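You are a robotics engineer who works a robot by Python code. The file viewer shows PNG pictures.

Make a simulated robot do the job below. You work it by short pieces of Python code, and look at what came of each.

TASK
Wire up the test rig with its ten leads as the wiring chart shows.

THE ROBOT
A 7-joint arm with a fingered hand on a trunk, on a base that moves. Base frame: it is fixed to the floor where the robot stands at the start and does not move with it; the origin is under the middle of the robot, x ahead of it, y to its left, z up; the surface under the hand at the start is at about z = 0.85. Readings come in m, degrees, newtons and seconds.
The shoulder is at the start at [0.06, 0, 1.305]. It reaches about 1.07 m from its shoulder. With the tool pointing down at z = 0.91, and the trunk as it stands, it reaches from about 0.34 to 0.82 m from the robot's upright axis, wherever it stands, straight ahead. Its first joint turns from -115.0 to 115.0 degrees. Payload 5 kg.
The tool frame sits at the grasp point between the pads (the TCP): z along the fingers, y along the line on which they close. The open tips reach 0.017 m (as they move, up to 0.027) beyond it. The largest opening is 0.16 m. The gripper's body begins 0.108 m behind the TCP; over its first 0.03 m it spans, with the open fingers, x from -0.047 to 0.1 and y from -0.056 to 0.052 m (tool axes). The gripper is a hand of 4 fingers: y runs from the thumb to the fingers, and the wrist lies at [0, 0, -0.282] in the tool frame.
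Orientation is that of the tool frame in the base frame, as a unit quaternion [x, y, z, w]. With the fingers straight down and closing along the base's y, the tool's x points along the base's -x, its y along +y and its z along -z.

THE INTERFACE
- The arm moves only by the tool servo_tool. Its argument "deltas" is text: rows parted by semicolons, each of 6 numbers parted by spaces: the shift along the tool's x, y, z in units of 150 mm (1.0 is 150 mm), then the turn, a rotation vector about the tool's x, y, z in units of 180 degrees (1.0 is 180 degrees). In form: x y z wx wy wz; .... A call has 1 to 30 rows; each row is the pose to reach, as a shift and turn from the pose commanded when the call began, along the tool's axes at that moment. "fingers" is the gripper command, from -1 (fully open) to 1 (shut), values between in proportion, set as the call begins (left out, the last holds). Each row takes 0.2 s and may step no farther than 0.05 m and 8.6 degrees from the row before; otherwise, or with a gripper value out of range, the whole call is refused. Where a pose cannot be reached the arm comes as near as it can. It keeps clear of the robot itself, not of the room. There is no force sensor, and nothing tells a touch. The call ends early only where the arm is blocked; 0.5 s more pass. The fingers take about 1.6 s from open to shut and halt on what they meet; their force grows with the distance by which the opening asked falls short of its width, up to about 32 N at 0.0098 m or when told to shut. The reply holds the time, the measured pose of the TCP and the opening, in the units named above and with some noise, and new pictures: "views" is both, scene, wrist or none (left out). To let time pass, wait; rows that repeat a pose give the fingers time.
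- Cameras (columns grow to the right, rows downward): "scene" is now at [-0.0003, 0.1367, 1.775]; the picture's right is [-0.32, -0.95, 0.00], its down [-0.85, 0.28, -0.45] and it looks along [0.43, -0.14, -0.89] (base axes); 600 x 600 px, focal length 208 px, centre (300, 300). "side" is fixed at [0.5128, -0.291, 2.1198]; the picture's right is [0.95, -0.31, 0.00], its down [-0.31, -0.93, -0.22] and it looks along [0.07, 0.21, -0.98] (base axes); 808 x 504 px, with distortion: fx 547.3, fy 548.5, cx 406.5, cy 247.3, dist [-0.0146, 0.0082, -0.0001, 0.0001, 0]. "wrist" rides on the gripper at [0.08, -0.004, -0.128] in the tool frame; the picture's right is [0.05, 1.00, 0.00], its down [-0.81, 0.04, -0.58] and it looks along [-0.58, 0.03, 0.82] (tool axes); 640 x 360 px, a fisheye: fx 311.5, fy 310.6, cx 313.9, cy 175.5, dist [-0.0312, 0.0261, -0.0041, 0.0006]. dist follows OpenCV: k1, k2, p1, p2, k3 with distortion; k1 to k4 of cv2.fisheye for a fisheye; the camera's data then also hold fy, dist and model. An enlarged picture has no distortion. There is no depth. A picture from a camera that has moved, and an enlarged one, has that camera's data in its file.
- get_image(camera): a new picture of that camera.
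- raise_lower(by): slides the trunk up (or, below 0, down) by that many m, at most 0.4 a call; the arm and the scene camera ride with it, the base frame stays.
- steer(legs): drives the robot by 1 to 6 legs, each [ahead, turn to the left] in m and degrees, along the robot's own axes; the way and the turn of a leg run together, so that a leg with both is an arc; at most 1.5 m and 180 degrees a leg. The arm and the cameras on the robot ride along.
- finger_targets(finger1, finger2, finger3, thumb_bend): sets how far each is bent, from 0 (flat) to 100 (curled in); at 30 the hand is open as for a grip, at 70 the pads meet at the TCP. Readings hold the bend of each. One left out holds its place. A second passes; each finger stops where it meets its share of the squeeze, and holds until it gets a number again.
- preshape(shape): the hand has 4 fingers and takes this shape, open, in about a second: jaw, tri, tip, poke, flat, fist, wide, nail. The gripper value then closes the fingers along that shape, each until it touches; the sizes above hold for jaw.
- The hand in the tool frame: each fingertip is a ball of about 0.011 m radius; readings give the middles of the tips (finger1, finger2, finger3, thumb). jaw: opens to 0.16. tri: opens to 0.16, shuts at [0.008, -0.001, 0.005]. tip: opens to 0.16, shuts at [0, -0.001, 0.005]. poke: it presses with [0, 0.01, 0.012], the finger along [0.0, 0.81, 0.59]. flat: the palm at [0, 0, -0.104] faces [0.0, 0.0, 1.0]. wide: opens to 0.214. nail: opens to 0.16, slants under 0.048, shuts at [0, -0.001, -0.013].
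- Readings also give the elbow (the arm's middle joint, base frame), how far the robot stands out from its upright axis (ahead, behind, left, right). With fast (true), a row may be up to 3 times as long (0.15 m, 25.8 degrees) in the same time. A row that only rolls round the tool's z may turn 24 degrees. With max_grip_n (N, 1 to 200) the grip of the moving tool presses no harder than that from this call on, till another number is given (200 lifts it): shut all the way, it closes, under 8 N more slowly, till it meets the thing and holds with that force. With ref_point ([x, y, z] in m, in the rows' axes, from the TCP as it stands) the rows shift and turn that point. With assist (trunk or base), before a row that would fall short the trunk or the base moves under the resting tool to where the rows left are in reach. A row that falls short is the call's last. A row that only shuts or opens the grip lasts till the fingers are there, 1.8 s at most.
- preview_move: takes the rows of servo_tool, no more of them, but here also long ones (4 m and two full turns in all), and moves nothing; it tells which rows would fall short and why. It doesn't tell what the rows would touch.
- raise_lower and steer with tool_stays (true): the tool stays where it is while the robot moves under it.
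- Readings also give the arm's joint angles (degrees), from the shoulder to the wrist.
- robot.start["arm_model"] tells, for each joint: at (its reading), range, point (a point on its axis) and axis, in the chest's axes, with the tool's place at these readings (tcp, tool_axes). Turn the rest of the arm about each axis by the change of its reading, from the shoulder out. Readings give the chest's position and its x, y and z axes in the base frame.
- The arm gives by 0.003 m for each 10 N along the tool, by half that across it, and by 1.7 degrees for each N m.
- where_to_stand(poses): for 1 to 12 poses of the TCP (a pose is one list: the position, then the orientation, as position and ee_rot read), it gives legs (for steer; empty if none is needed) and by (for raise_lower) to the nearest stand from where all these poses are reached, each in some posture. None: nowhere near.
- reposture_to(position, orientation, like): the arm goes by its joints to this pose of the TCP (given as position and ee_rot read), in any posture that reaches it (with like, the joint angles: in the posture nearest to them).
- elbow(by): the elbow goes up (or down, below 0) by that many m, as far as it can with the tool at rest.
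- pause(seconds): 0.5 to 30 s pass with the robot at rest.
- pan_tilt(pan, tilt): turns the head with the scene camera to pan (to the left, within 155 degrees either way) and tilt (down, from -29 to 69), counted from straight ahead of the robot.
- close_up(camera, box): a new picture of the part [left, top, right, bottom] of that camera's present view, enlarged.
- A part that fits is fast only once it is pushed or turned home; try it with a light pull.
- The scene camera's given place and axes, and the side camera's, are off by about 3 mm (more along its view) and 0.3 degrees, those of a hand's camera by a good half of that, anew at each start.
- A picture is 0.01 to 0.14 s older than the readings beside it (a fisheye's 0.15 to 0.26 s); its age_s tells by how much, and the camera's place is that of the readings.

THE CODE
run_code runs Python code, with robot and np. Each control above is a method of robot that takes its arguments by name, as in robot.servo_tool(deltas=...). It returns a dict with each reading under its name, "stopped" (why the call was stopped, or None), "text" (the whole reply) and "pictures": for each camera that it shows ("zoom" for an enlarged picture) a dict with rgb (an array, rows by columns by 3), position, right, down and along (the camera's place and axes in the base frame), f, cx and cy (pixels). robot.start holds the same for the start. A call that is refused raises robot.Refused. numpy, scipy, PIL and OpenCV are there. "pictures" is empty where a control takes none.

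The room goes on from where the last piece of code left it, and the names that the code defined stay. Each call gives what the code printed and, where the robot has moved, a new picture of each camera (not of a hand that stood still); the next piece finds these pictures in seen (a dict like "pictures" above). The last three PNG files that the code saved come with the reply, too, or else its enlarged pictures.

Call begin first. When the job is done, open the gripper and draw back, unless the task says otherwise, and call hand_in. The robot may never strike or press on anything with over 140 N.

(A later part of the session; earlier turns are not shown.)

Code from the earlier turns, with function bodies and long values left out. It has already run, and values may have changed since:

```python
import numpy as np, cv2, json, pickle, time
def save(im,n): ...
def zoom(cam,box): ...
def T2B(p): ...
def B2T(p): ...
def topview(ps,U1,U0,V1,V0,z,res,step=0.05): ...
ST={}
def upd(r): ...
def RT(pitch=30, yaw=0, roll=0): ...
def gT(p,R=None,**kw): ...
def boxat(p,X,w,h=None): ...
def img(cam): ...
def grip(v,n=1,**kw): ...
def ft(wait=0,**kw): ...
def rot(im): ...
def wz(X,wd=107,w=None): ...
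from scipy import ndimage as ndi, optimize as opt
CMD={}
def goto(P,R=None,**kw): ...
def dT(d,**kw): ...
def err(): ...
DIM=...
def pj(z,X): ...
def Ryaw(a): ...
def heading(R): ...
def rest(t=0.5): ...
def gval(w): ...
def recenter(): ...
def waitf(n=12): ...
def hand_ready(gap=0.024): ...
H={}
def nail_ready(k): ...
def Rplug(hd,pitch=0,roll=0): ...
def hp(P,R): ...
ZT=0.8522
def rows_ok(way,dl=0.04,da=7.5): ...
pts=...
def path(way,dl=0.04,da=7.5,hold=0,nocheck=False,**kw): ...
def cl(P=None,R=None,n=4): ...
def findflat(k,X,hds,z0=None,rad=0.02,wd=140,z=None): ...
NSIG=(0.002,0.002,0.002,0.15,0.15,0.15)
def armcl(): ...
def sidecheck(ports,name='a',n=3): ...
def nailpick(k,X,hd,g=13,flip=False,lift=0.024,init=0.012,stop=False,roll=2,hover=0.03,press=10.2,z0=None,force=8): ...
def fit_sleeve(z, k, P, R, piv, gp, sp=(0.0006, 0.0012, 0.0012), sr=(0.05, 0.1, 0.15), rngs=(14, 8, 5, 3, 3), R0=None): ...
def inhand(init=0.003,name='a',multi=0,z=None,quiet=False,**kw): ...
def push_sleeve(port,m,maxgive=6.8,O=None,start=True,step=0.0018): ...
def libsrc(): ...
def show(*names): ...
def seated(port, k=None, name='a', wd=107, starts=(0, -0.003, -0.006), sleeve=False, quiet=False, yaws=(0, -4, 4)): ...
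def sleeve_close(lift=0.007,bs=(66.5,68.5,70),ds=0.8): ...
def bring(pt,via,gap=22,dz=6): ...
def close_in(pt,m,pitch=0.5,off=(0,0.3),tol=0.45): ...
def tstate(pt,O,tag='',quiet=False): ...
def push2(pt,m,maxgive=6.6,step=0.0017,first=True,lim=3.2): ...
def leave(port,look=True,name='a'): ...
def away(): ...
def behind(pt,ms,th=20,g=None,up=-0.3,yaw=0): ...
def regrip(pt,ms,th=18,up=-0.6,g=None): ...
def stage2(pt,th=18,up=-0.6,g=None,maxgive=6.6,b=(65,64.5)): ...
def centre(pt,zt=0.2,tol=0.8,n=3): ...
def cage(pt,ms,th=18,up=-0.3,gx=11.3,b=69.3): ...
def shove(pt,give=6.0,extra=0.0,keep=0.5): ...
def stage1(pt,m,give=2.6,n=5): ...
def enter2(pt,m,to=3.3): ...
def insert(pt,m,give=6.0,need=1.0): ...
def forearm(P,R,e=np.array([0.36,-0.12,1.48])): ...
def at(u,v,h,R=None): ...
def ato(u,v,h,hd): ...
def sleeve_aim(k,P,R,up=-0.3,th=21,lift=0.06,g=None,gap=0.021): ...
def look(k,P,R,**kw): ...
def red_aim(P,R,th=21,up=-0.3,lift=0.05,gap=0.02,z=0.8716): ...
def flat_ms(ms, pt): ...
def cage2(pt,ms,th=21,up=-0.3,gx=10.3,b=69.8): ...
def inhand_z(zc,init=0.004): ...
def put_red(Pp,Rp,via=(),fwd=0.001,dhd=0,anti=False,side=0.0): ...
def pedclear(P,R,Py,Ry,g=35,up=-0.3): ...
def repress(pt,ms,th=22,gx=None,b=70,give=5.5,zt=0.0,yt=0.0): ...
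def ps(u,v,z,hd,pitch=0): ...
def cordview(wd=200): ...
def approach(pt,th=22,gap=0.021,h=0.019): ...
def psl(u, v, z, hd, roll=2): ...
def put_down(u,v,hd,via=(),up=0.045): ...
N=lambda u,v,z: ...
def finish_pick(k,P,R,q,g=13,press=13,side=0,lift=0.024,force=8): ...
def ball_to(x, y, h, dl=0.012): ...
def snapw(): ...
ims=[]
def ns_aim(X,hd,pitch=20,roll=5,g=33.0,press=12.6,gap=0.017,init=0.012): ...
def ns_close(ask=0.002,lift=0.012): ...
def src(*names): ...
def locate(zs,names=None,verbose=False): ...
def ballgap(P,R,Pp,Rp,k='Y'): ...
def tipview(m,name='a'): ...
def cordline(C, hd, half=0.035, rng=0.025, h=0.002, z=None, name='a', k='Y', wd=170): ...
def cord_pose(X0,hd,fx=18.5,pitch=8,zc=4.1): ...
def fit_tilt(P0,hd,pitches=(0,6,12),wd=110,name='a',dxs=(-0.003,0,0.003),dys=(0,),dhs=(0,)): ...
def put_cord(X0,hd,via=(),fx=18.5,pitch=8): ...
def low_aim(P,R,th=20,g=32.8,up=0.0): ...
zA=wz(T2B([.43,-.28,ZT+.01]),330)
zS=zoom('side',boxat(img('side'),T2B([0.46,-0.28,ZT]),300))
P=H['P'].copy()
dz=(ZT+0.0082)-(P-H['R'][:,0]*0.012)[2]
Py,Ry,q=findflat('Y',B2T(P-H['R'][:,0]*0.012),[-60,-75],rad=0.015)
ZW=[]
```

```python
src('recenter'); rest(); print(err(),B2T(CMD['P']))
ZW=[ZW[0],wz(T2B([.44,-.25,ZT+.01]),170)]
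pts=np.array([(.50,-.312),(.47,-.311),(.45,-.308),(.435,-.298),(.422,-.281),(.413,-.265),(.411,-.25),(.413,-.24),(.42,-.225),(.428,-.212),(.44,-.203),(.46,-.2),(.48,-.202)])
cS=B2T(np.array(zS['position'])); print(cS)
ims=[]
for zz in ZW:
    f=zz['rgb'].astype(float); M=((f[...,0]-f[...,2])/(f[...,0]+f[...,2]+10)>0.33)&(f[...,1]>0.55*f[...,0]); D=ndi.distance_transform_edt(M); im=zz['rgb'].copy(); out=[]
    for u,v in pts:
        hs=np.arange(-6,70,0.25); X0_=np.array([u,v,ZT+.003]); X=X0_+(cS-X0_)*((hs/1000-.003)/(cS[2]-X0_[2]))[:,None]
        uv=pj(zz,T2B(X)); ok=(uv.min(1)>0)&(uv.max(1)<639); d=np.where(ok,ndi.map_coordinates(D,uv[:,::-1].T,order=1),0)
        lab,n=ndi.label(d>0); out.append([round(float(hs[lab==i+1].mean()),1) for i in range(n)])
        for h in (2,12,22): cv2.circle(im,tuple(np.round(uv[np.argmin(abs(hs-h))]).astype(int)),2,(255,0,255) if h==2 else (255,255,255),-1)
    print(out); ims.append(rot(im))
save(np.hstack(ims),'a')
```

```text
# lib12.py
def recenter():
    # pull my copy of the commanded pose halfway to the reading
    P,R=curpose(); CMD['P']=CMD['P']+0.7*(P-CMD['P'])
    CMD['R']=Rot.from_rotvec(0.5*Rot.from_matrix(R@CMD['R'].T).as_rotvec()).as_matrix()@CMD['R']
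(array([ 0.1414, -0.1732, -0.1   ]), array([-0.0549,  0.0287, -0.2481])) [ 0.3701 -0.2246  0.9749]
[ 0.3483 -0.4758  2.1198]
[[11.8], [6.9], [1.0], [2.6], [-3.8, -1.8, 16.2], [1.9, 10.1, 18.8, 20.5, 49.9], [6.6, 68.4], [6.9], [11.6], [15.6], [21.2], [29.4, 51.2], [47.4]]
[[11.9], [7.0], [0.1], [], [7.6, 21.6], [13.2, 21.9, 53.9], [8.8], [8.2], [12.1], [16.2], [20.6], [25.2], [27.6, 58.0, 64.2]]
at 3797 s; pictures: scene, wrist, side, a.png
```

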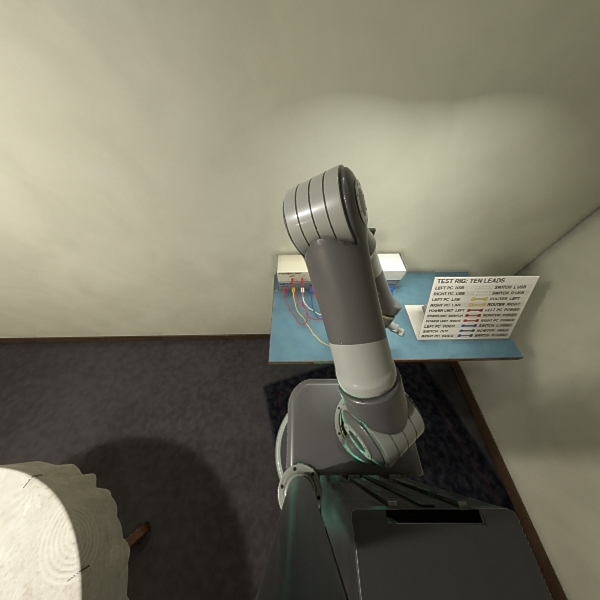

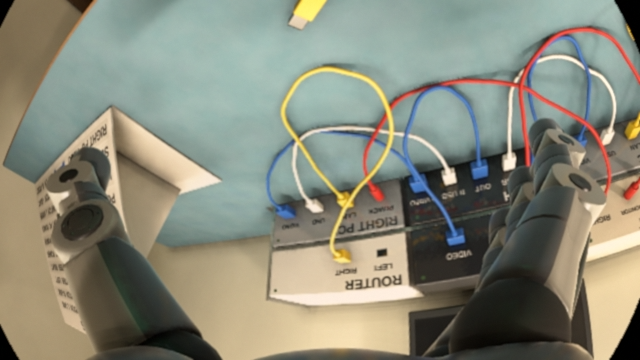

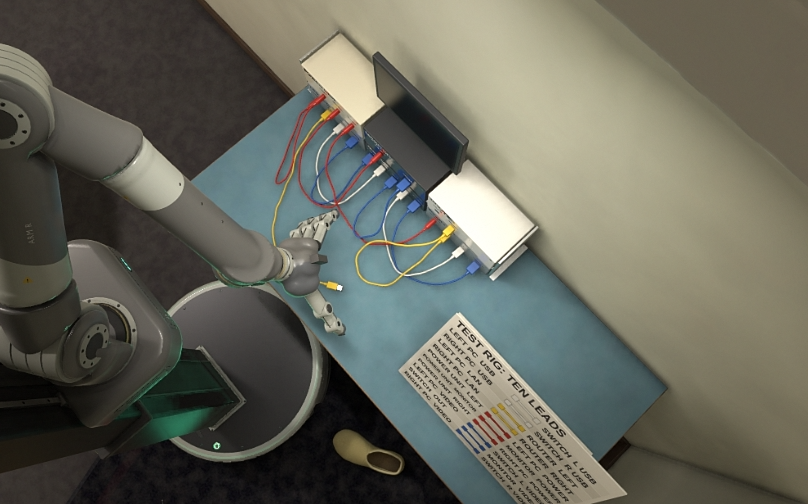

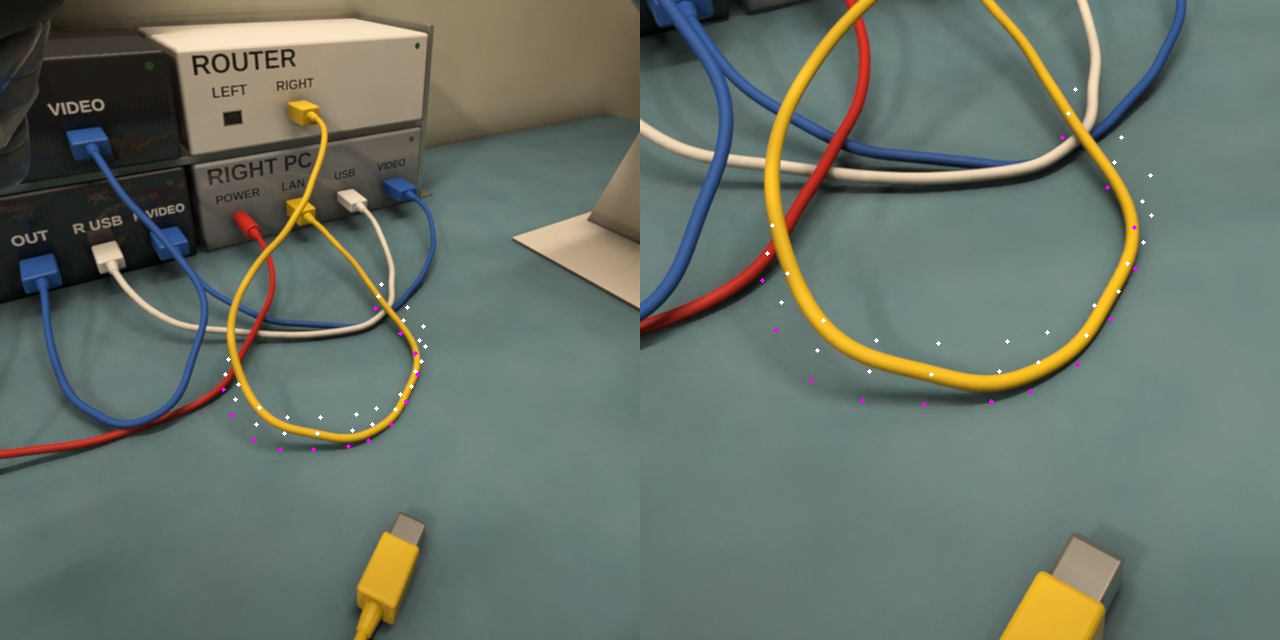

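```python
gT([.37,-.225,.96],RT(0,-58)); nail_ready('Y')
ok=nailpick('Y',B2T(Py),heading(Ry),g=11,press=14); print(ok)
if ok:
    w=[psl(.335,-.205,ZT+.03,-45),psl(.34,-.222,ZT+.028,-25),psl(.345,-.232,ZT+.028,-10)]
    print(rows_ok(w)); path(w,dl=0.012,da=4); rest(); recenter(); q=inhand(init=0.004,sig=NSIG,name='b')
    X0,nrm=cordline((.412,-.247),-10,half=0.03,rng=0.02,name='c')
```

```text
found Y [ 0.3574 -0.2301  0.858 ] [-58.4   1.4  -0.1] inl 1.00
[-11.2  -0.1   7.3] h 13.7 inl 1.00
   in hand [-11.2   1.7 -11. ] [-0.4  0.9  3.1] inl 0.84 sc 151 T [ 0.3579 -0.2295  0.8827] [-58.1   1.   -0.7]
gap 32.2 [17.0, 73.0, 17.0, 58.0]
True
True
   in hand [-11.2   1.6 -11. ] [0.  0.9 3. ] inl 0.89 sc 161 T [ 0.3788 -0.2382  0.8816] [-10.7   1.   -0.8]
cord at [ 0.4149 -0.2475] normal -16.0 n 96 width 5.7
at 3818 s; pictures: scene, wrist, side, a.png, b.png, c.png
```

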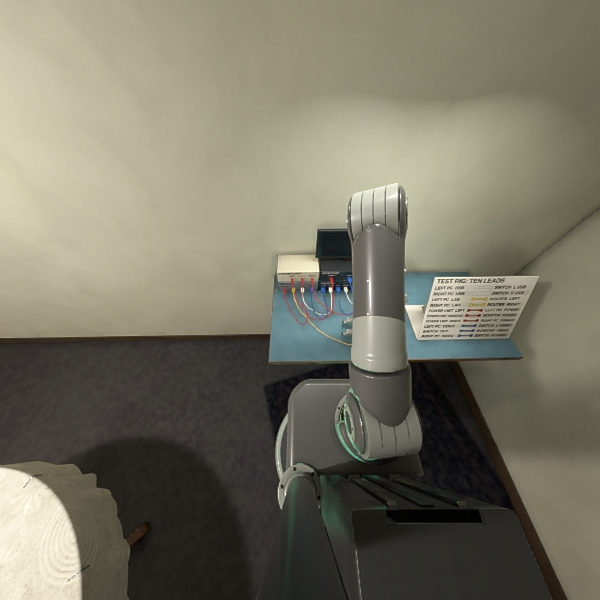

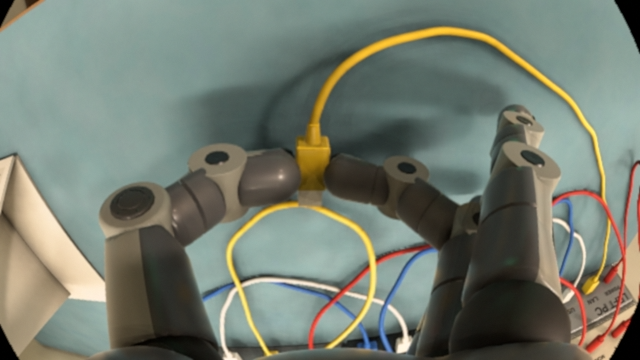

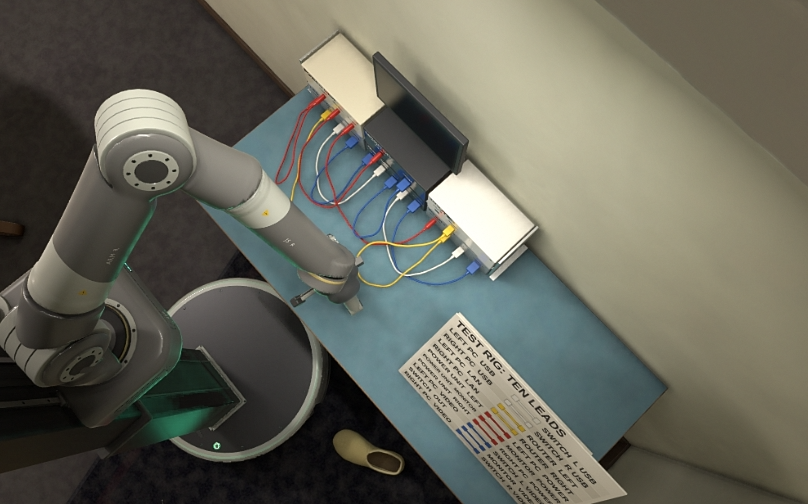

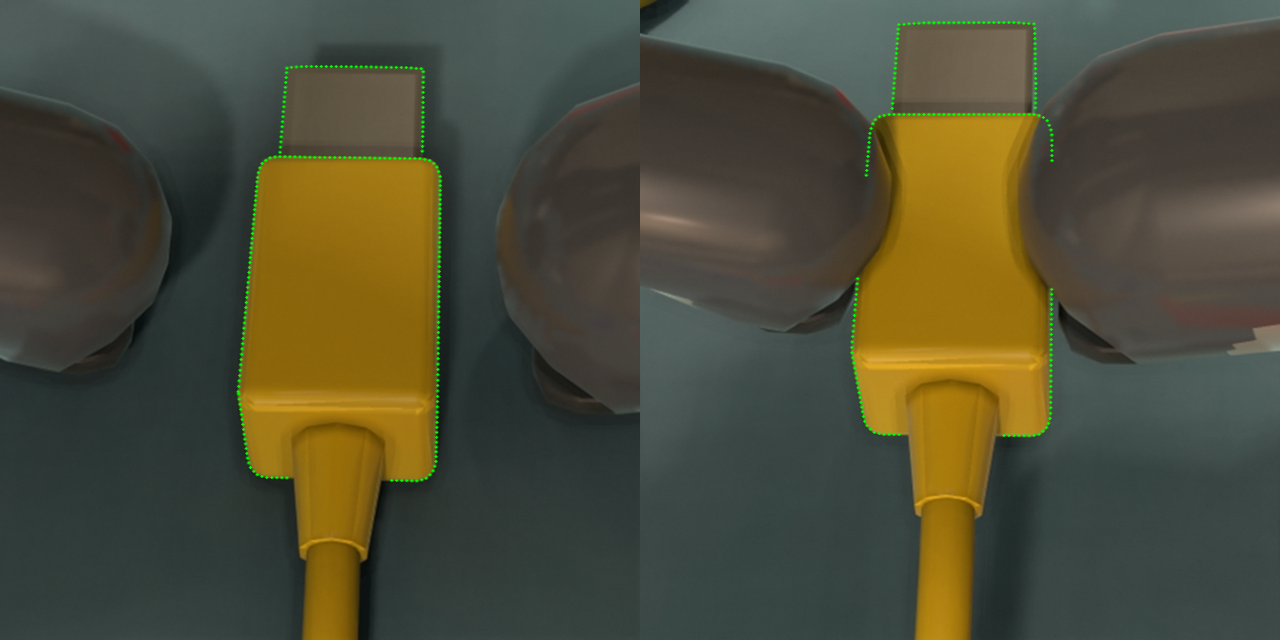

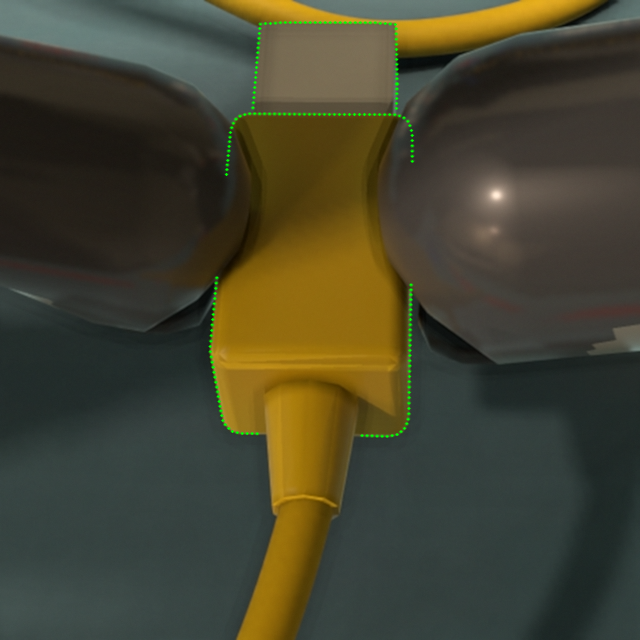

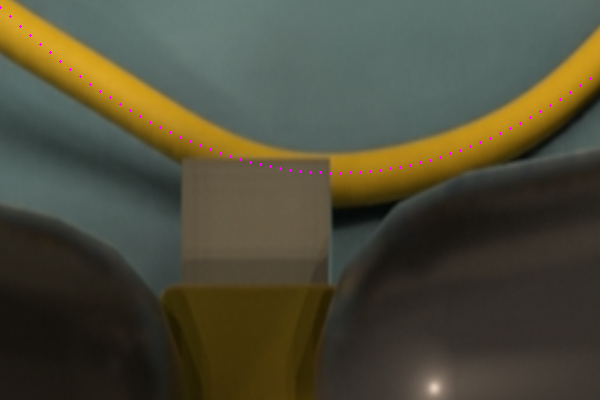

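```python
X0=np.array([.4130,-.2493]); hd=-15
path([psl(.365,-.236,ZT+.026,8),psl(.372,-.232,ZT+.024,12),psl(.378,-.238,ZT+.024,-12)],dl=0.012,da=4)
def cpose(X0,hd,fx=21,pitch=7,roll=2.5,zc=4.9):
    R=Rplug(hd,pitch,roll); return T2B([X0[0],X0[1],ZT+zc/1000])+R@np.array([fx,0,DIM['Y']['H']/2])/1000,R
Ps,Rs=cpose(X0,hd)
path([hp(Ps+[0,0,0.007],Rs)],dl=0.01,da=4); rest(); recenter(); inhand(init=0.004,sig=NSIG,quiet=True)
for i in range(2):
    d=Ps+[0,0,0.004]-H['P']; goto(CMD['P']+d*0.8,hold=1,dl=0.004); rest(); q=inhand(init=0.003,sig=NSIG)
goto(CMD['P']+(Ps-H['P'])*[0.5,0.5,1],hold=1,dl=0.004); rest(); q=inhand(init=0.003,sig=NSIG); print(B2T(Ps),cl(n=3))
P,R=H['P'],H['R']; X1,nrm=cordline(B2T(P-R[:,0]*0.021),heading(R),name='b',z=q['z'],half=0.025,rng=0.012); print('fx',(B2T(P)[:2]-X1)@B2T(Ryaw(heading(R))[:,0])[:2]*1000)
```

```text
in hand [-11.6   1.8 -10.3] [0.3 0.4 3.8] inl 0.80 sc 138 T [ 0.4338 -0.2554  0.8645] [-15.1   6.3   1.7]
   in hand [-11.6   1.8 -10.4] [0.3 0.4 3.8] inl 0.80 sc 137 T [ 0.4337 -0.2554  0.8646] [-15.1   6.3   1.7]
   in hand [-11.8   1.8 -10.1] [0.3 0.4 4.1] inl 0.83 sc 140 T [ 0.4358 -0.2559  0.8617] [-15.1   6.1   1.6]
[ 0.4338 -0.2552  0.8609] [(0.6, 'f3', 'table'), (5.0, 'th', 'table'), (6.3, 'f1', 'table')]
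cord at [ 0.4141 -0.25  ] normal -10.3 n 52 width 4.5
fx 22.428948266061223
at 3826 s; pictures: scene, wrist, side, a.png, b.png
```

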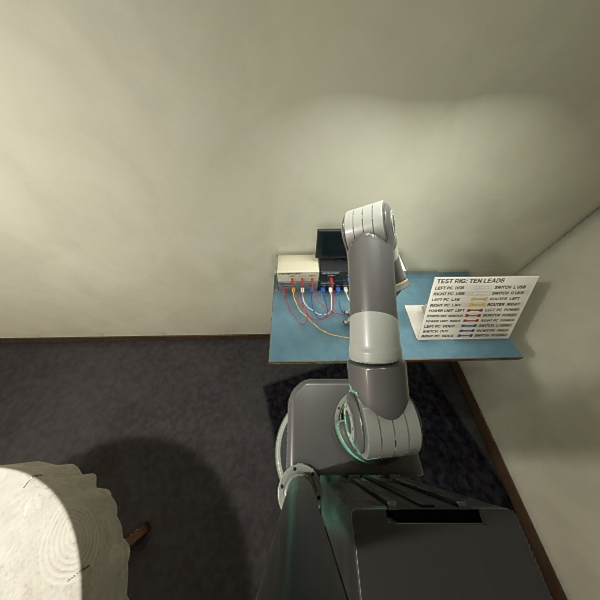

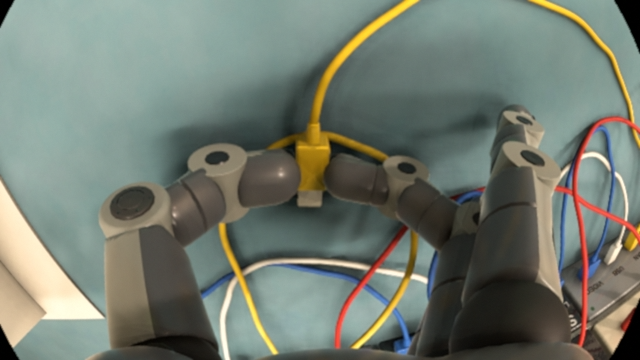

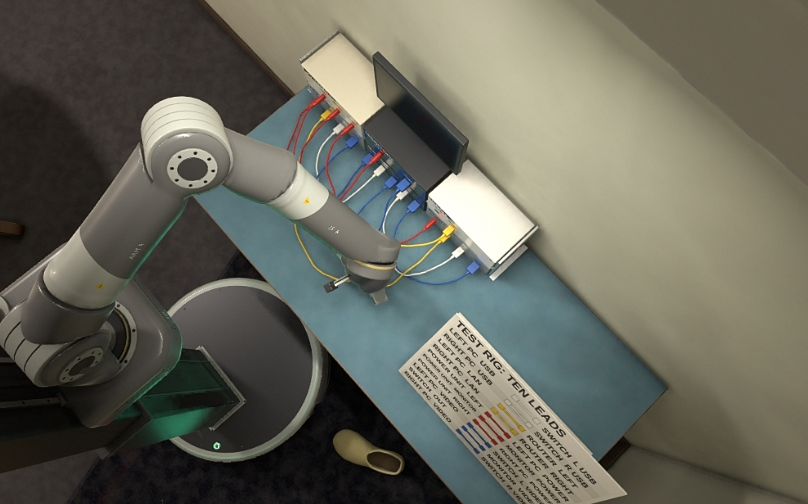

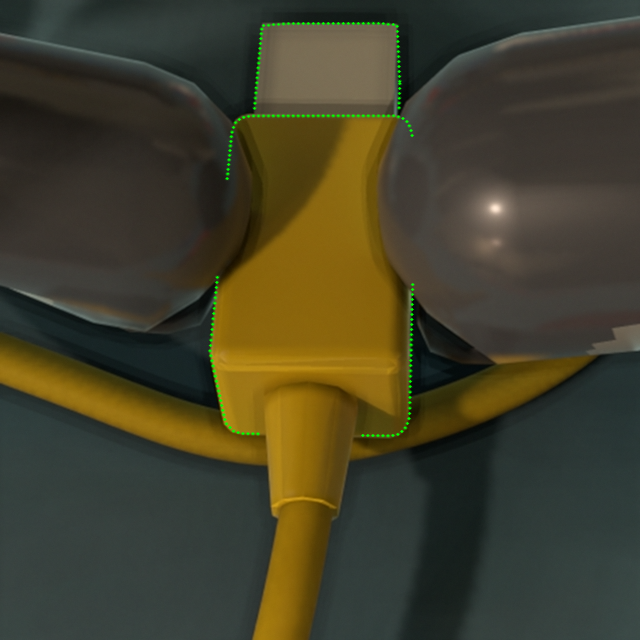

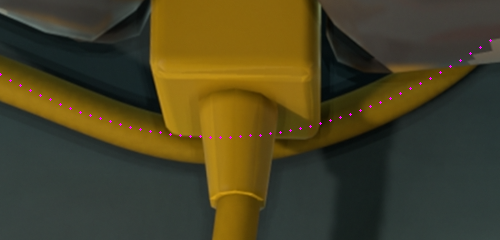

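```python
im0=q['im']; grip(gval(0.025),n=3,max_grip_n=200); waitf(); rest(1)
P,R,q=fit_tilt(P,heading(R),name=None,dhs=(0,-8)); save(np.hstack([im0,q['im']]),'a')
dT([0,0,0.04],dl=0.01); goto(CMD['P'],RT(10,heading(R))); hand_ready(0.021); rest(); recenter()
P,R,q=fit_tilt(P,heading(R),name='b',dhs=(0,))
```

```text
tilted [ 0.4342 -0.2588  0.8596] [-33.3   9.7  -4.2] inl 0.85 pinch height 12.9
hand [0.0, 65.0, 100.0, 65.0] (array([-0.0001,  0.0213,  0.0064]), array([ 0.0001, -0.0234,  0.0039]))
tilted [ 0.4335 -0.2603  0.8589] [-34.5  -0.1   0.2] inl 0.04 pinch height 6.7
at 3840 s; pictures: scene, wrist, side, a.png, b.png
```

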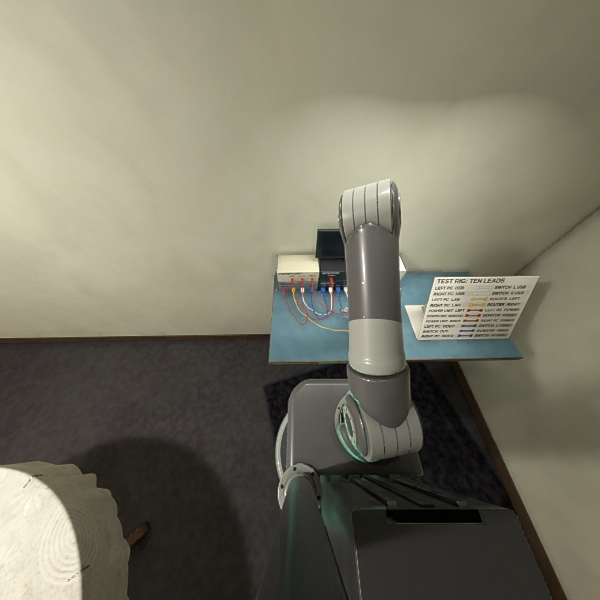

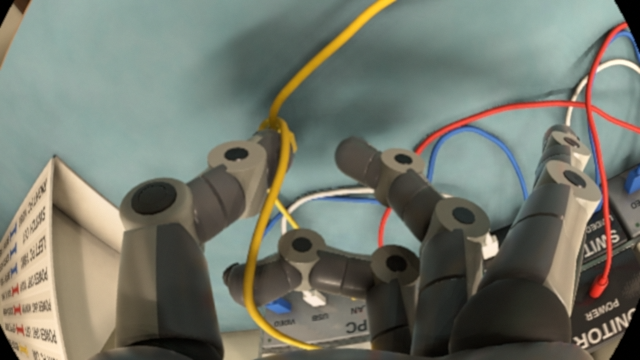

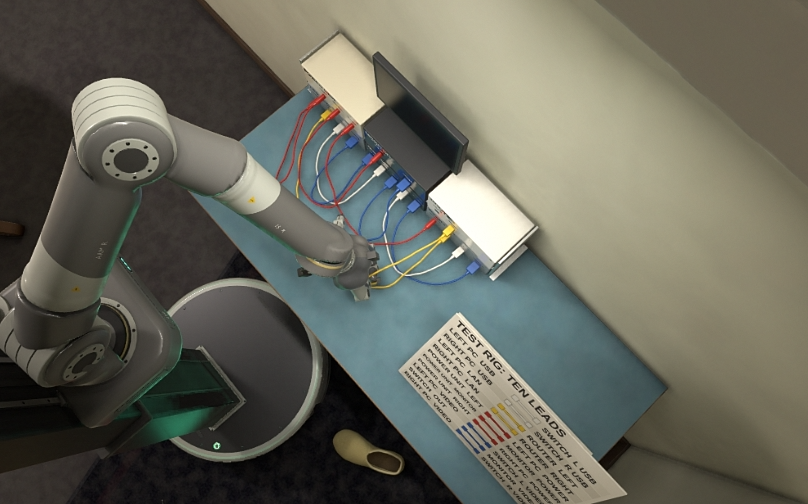

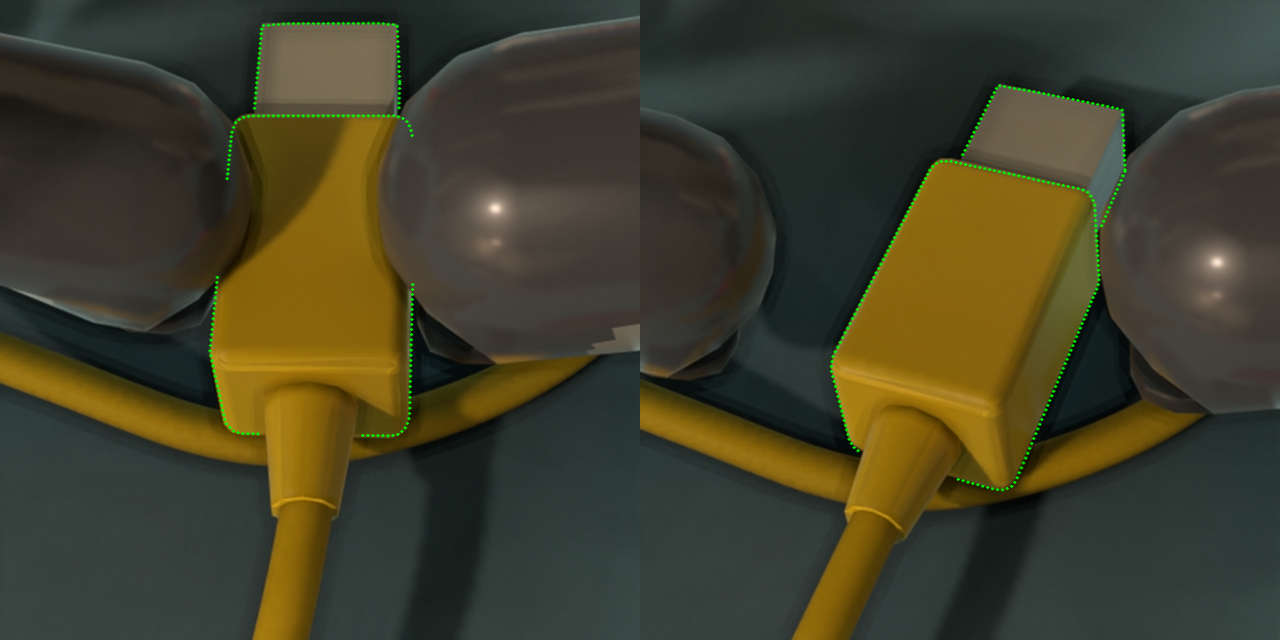

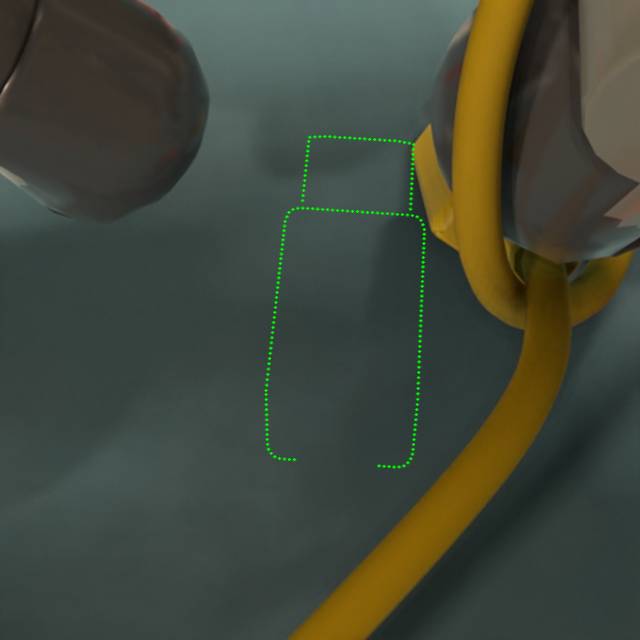

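```python
z=wz(T2B([.45,-.28,ZT+.03]),330); save(rot(z['rgb']),'a'); zs_=zoom('side',boxat(img('side'),T2B([0.46,-0.28,ZT+.03]),160)); save(zs_['rgb'],'b'); print(ST['bend'],B2T(CMD['P']))
```

```text
[0.0, 65.0, 100.0, 65.0] [ 0.4221 -0.2496  0.8961]
at 3840 s; pictures: a.png, b.png
```

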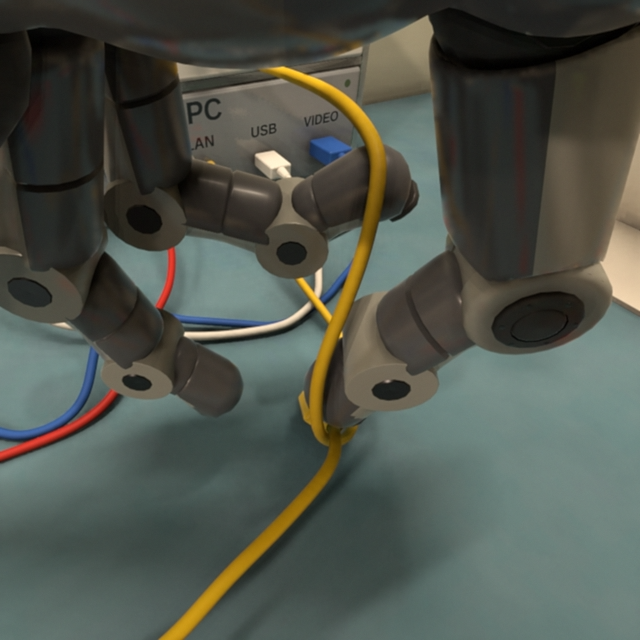

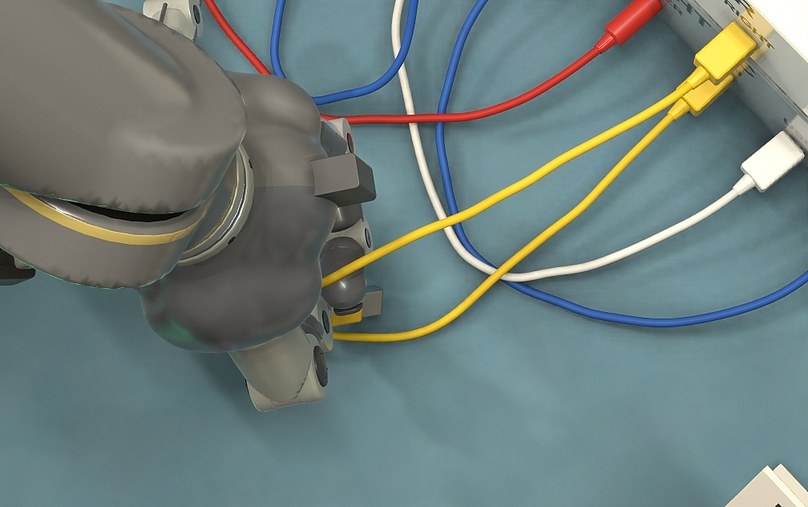

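```python
for b in (88,76,62,45,20,0): ft(0.3,finger3=b)
rest(); z=wz(T2B([.45,-.28,ZT+.03]),330); im0=rot(z['rgb'])
dT([-0.01,0,0.025],dl=0.008); rest(); z=wz(T2B([.45,-.28,ZT+.03]),330); save(np.hstack([im0,rot(z['rgb'])]),'a')
```

```text
Traceback (most recent call last):
  File "code417", line 1, in <module>
    for b in (88,76,62,45,20,0): ft(0.3,finger3=b)
                                 ~~^^^^^^^^^^^^^^^
  File "code10", line 4, in ft
    if wait: r=upd(robot.pause(seconds=wait))
                   ~~~~~~~~~~~^^^^^^^^^^^^^^
Refused: 0.3 is not a number from 0.5 to 30
at 3841 s; pictures: scene, wrist, side
```

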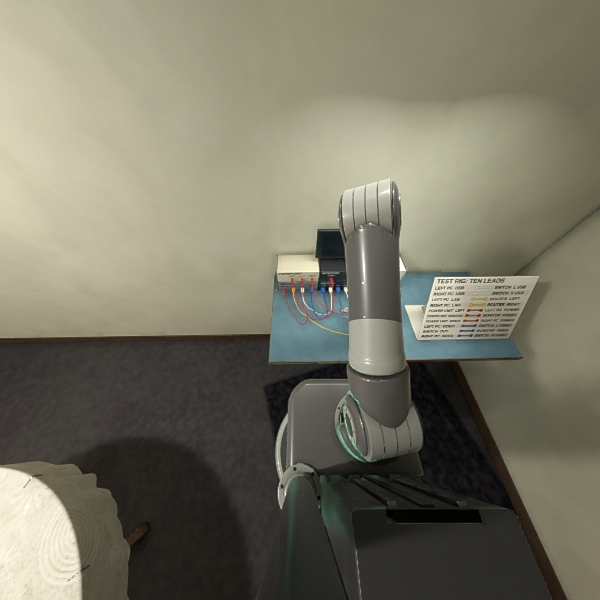

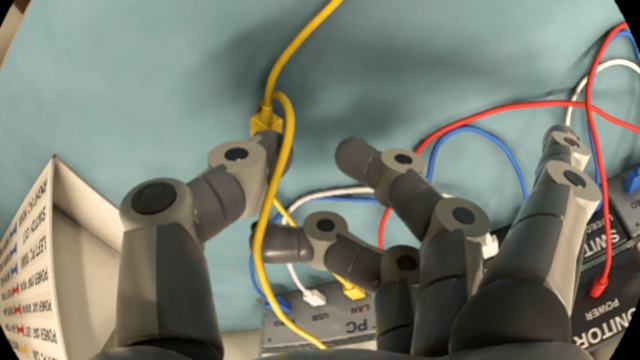

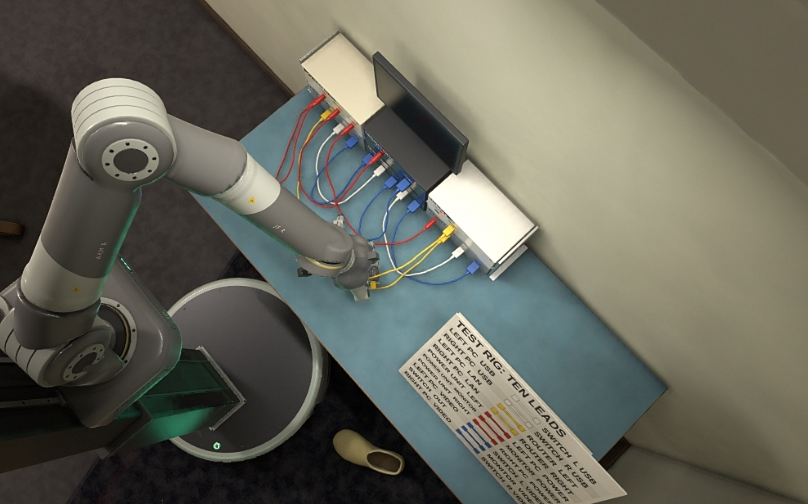

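```python
for b in (76,62,45,20,0): ft(0,finger3=b)
rest(); z=wz(T2B([.45,-.28,ZT+.03]),330); save(rot(z['rgb']),'a')
```

```text
at 3848 s; pictures: scene, wrist, side, a.png
```

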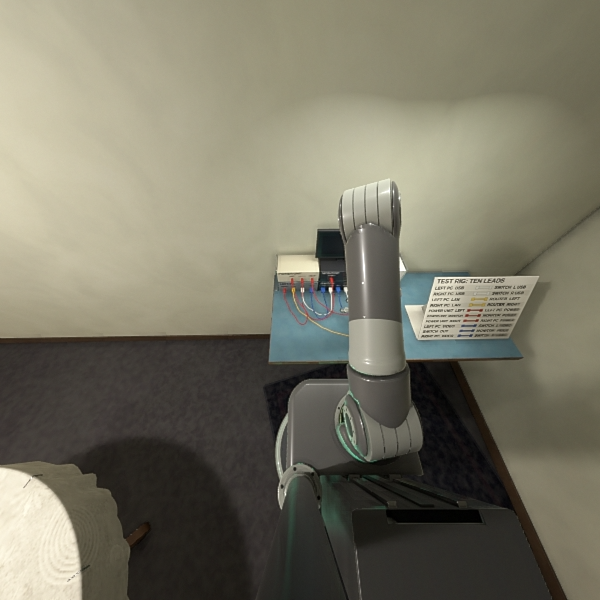

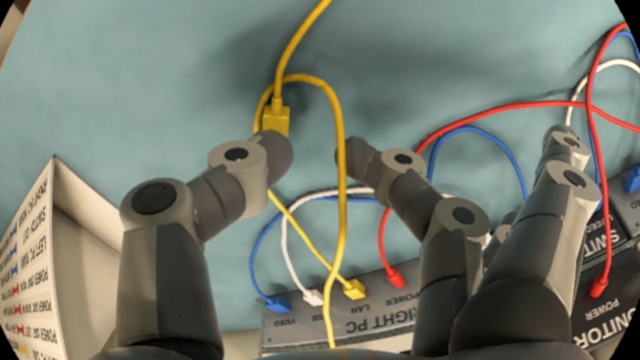

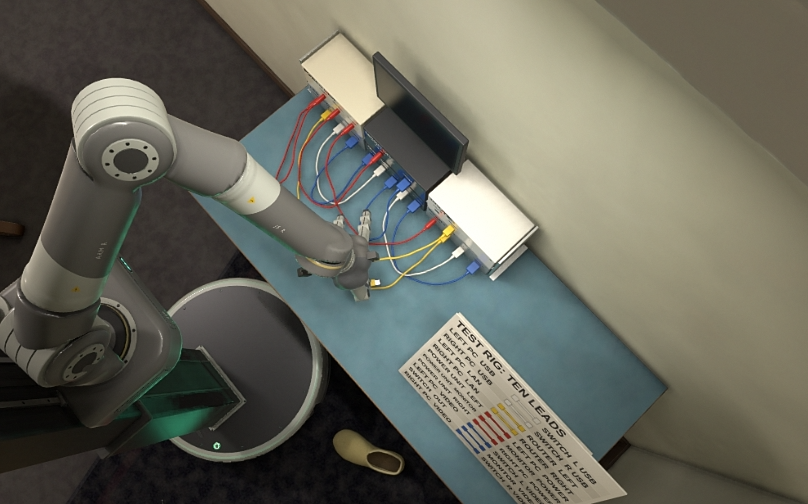

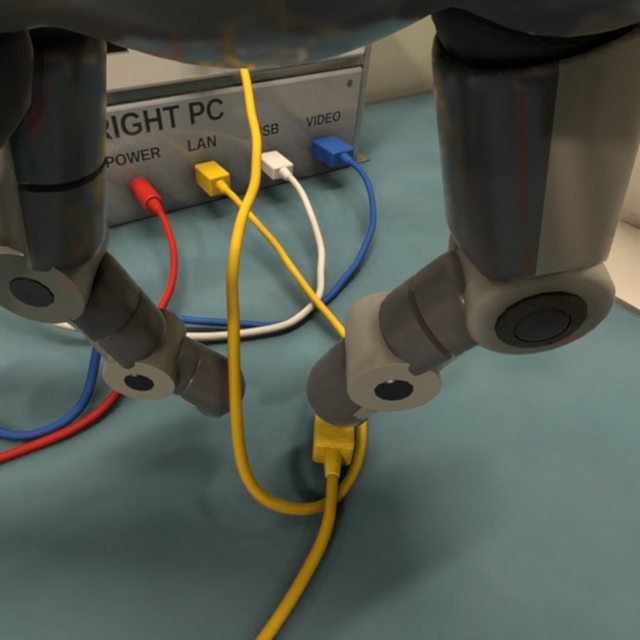

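```python
for b in (55,40,20): ft(0,finger2=b,thumb_bend=max(b,40))
rest(); z=wz(T2B([.45,-.28,ZT+.03]),330); im0=rot(z['rgb'])
dT([-0.01,0,0.035],dl=0.008); dT([-0.01,0,0.04],dl=0.015); rest(); z=wz(T2B([.44,-.26,ZT+.02]),260); save(np.hstack([im0,rot(z['rgb'])]),'a')
```

```text
at 3854 s; pictures: scene, wrist, side, a.png
```

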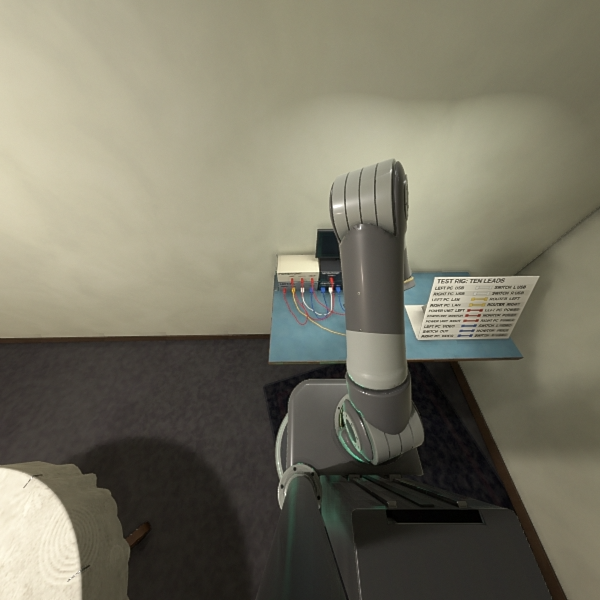

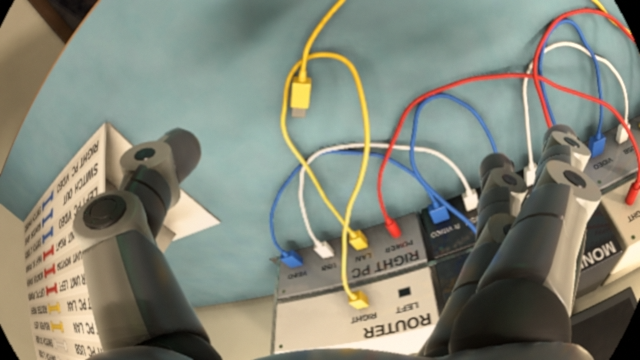

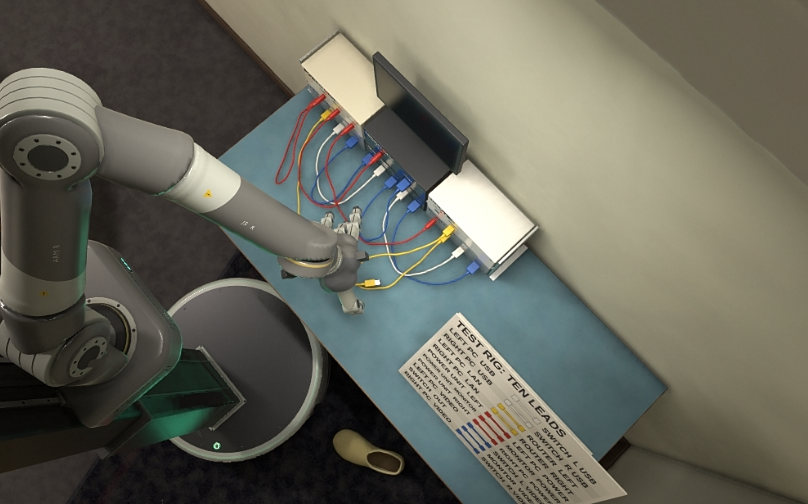

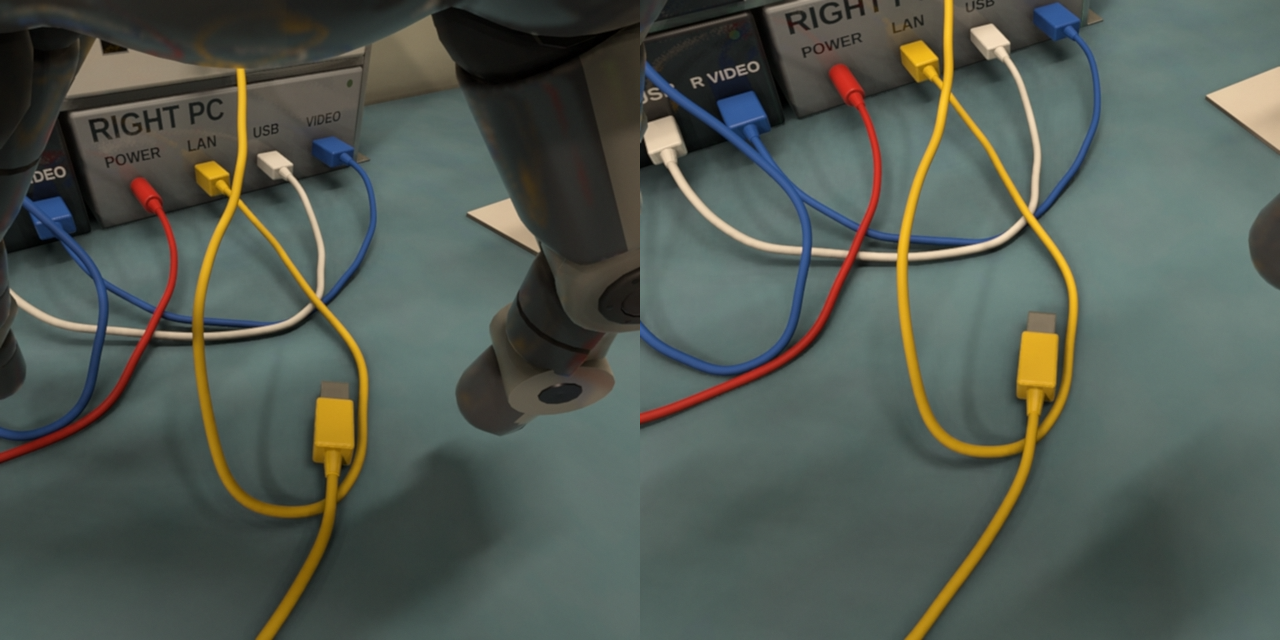

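```python
Py,Ry,q=findflat('Y',(.428,-.278),[-30,-38],rad=0.015); zW=wz(T2B([.43,-.27,ZT+.01]),170)
gT([.40,-.08,1.03],RT(10,-20)); rest()
zS=zoom('side',boxat(img('side'),T2B([0.46,-0.28,ZT]),300)); save(topview([zS],0.62,0.33,-0.14,-0.44,ZT+0.003,0.0004),'b'); sidecheck(['RPC_POWER','RT_RIGHT','RPC_LAN','RPC_USB'],'c')
```

```text
found Y [ 0.4297 -0.2835  0.8592] [-36.3   2.7   0.1] inl 1.00
at 3856 s; pictures: scene, wrist, side, a.png, b.png, c.png
```

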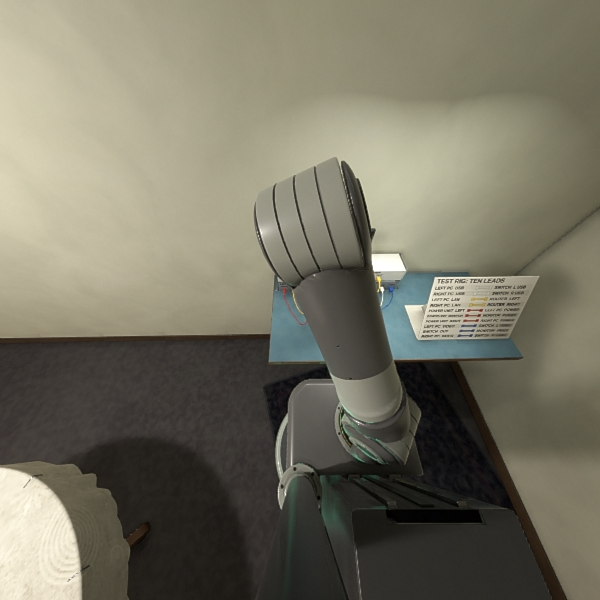

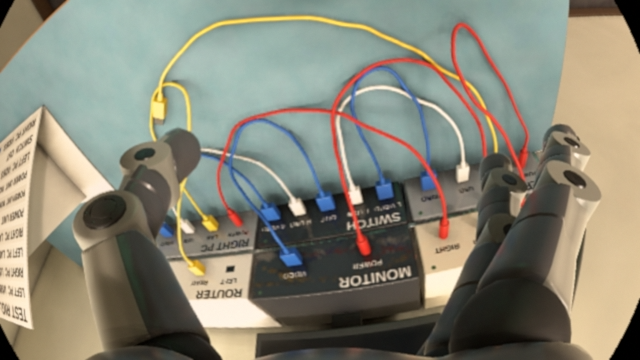

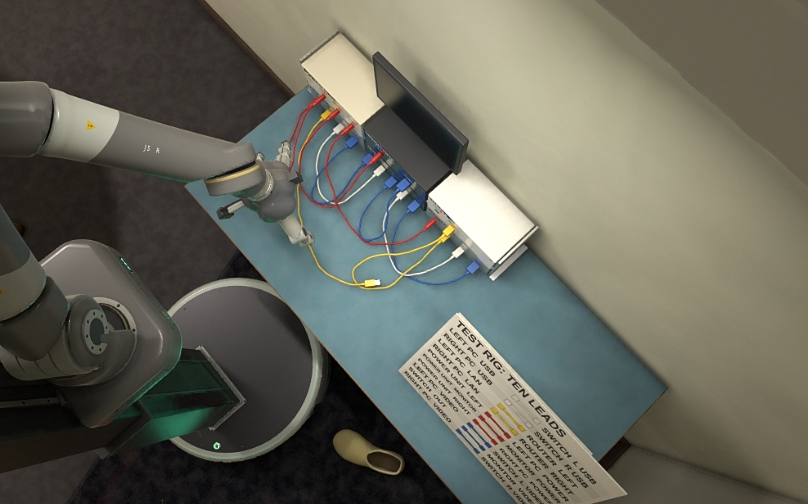

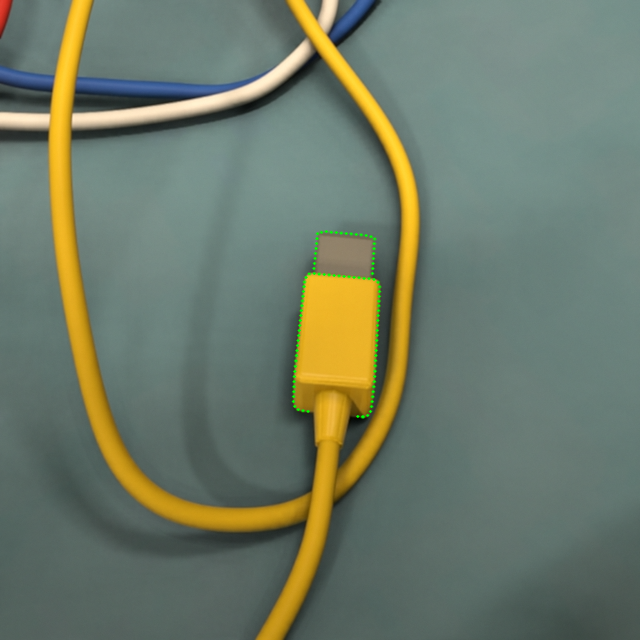

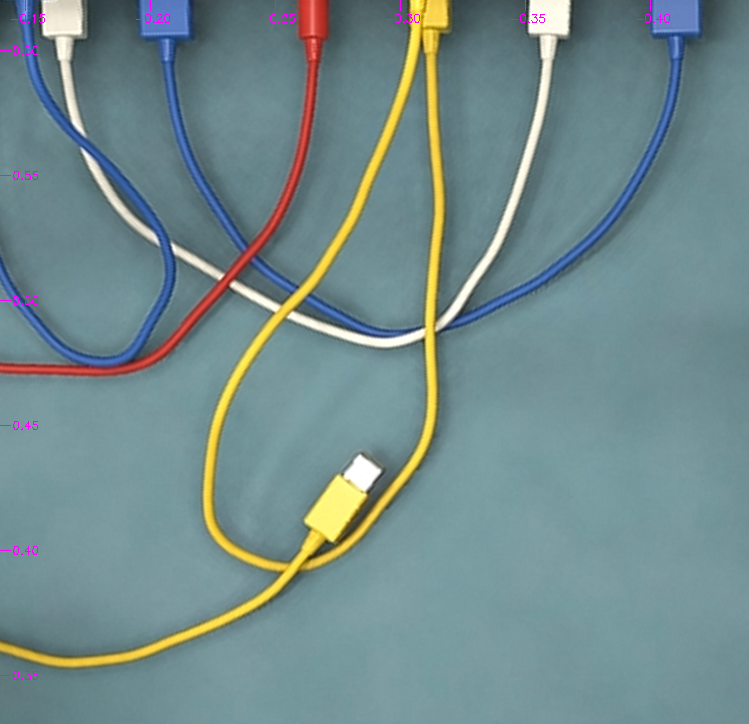

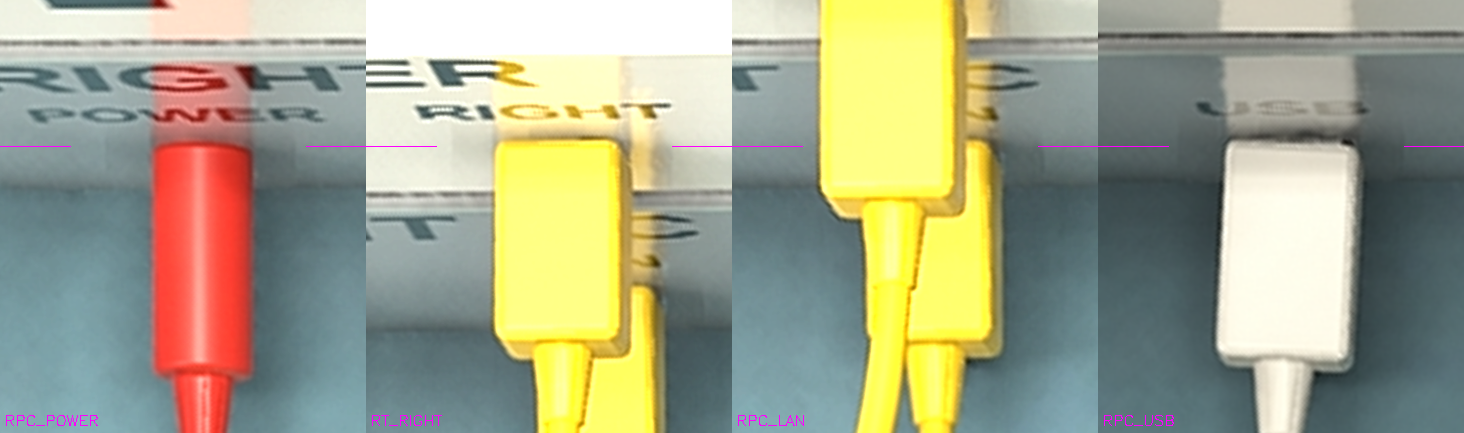

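```python
gT([.40,-.22,1.02],RT(0,-36)); nail_ready('Y')
ok=nailpick('Y',B2T(Py),heading(Ry),g=11,press=16,roll=2.5,lift=0.012,hover=0.04); print(ok)
z=wz(T2B([.43,-.26,ZT+.02]),260); save(rot(z['rgb']),'b')
```

```text
found Y [ 0.4285 -0.2817  0.8595] [-36.    4.4   0. ] inl 0.99
[-10.5  -1.    9.7] h 16.1 inl 0.94
   in hand [-10.5   2.   -4.6] [0.4 1.9 1. ] inl 0.81 sc 145 T [ 0.4288 -0.2831  0.8662] [-36.5   1.9   1.6]
gap 30.9 [8.0, 73.0, 12.0, 59.0]
True
at 3877 s; pictures: scene, wrist, side, a.png, b.png
```

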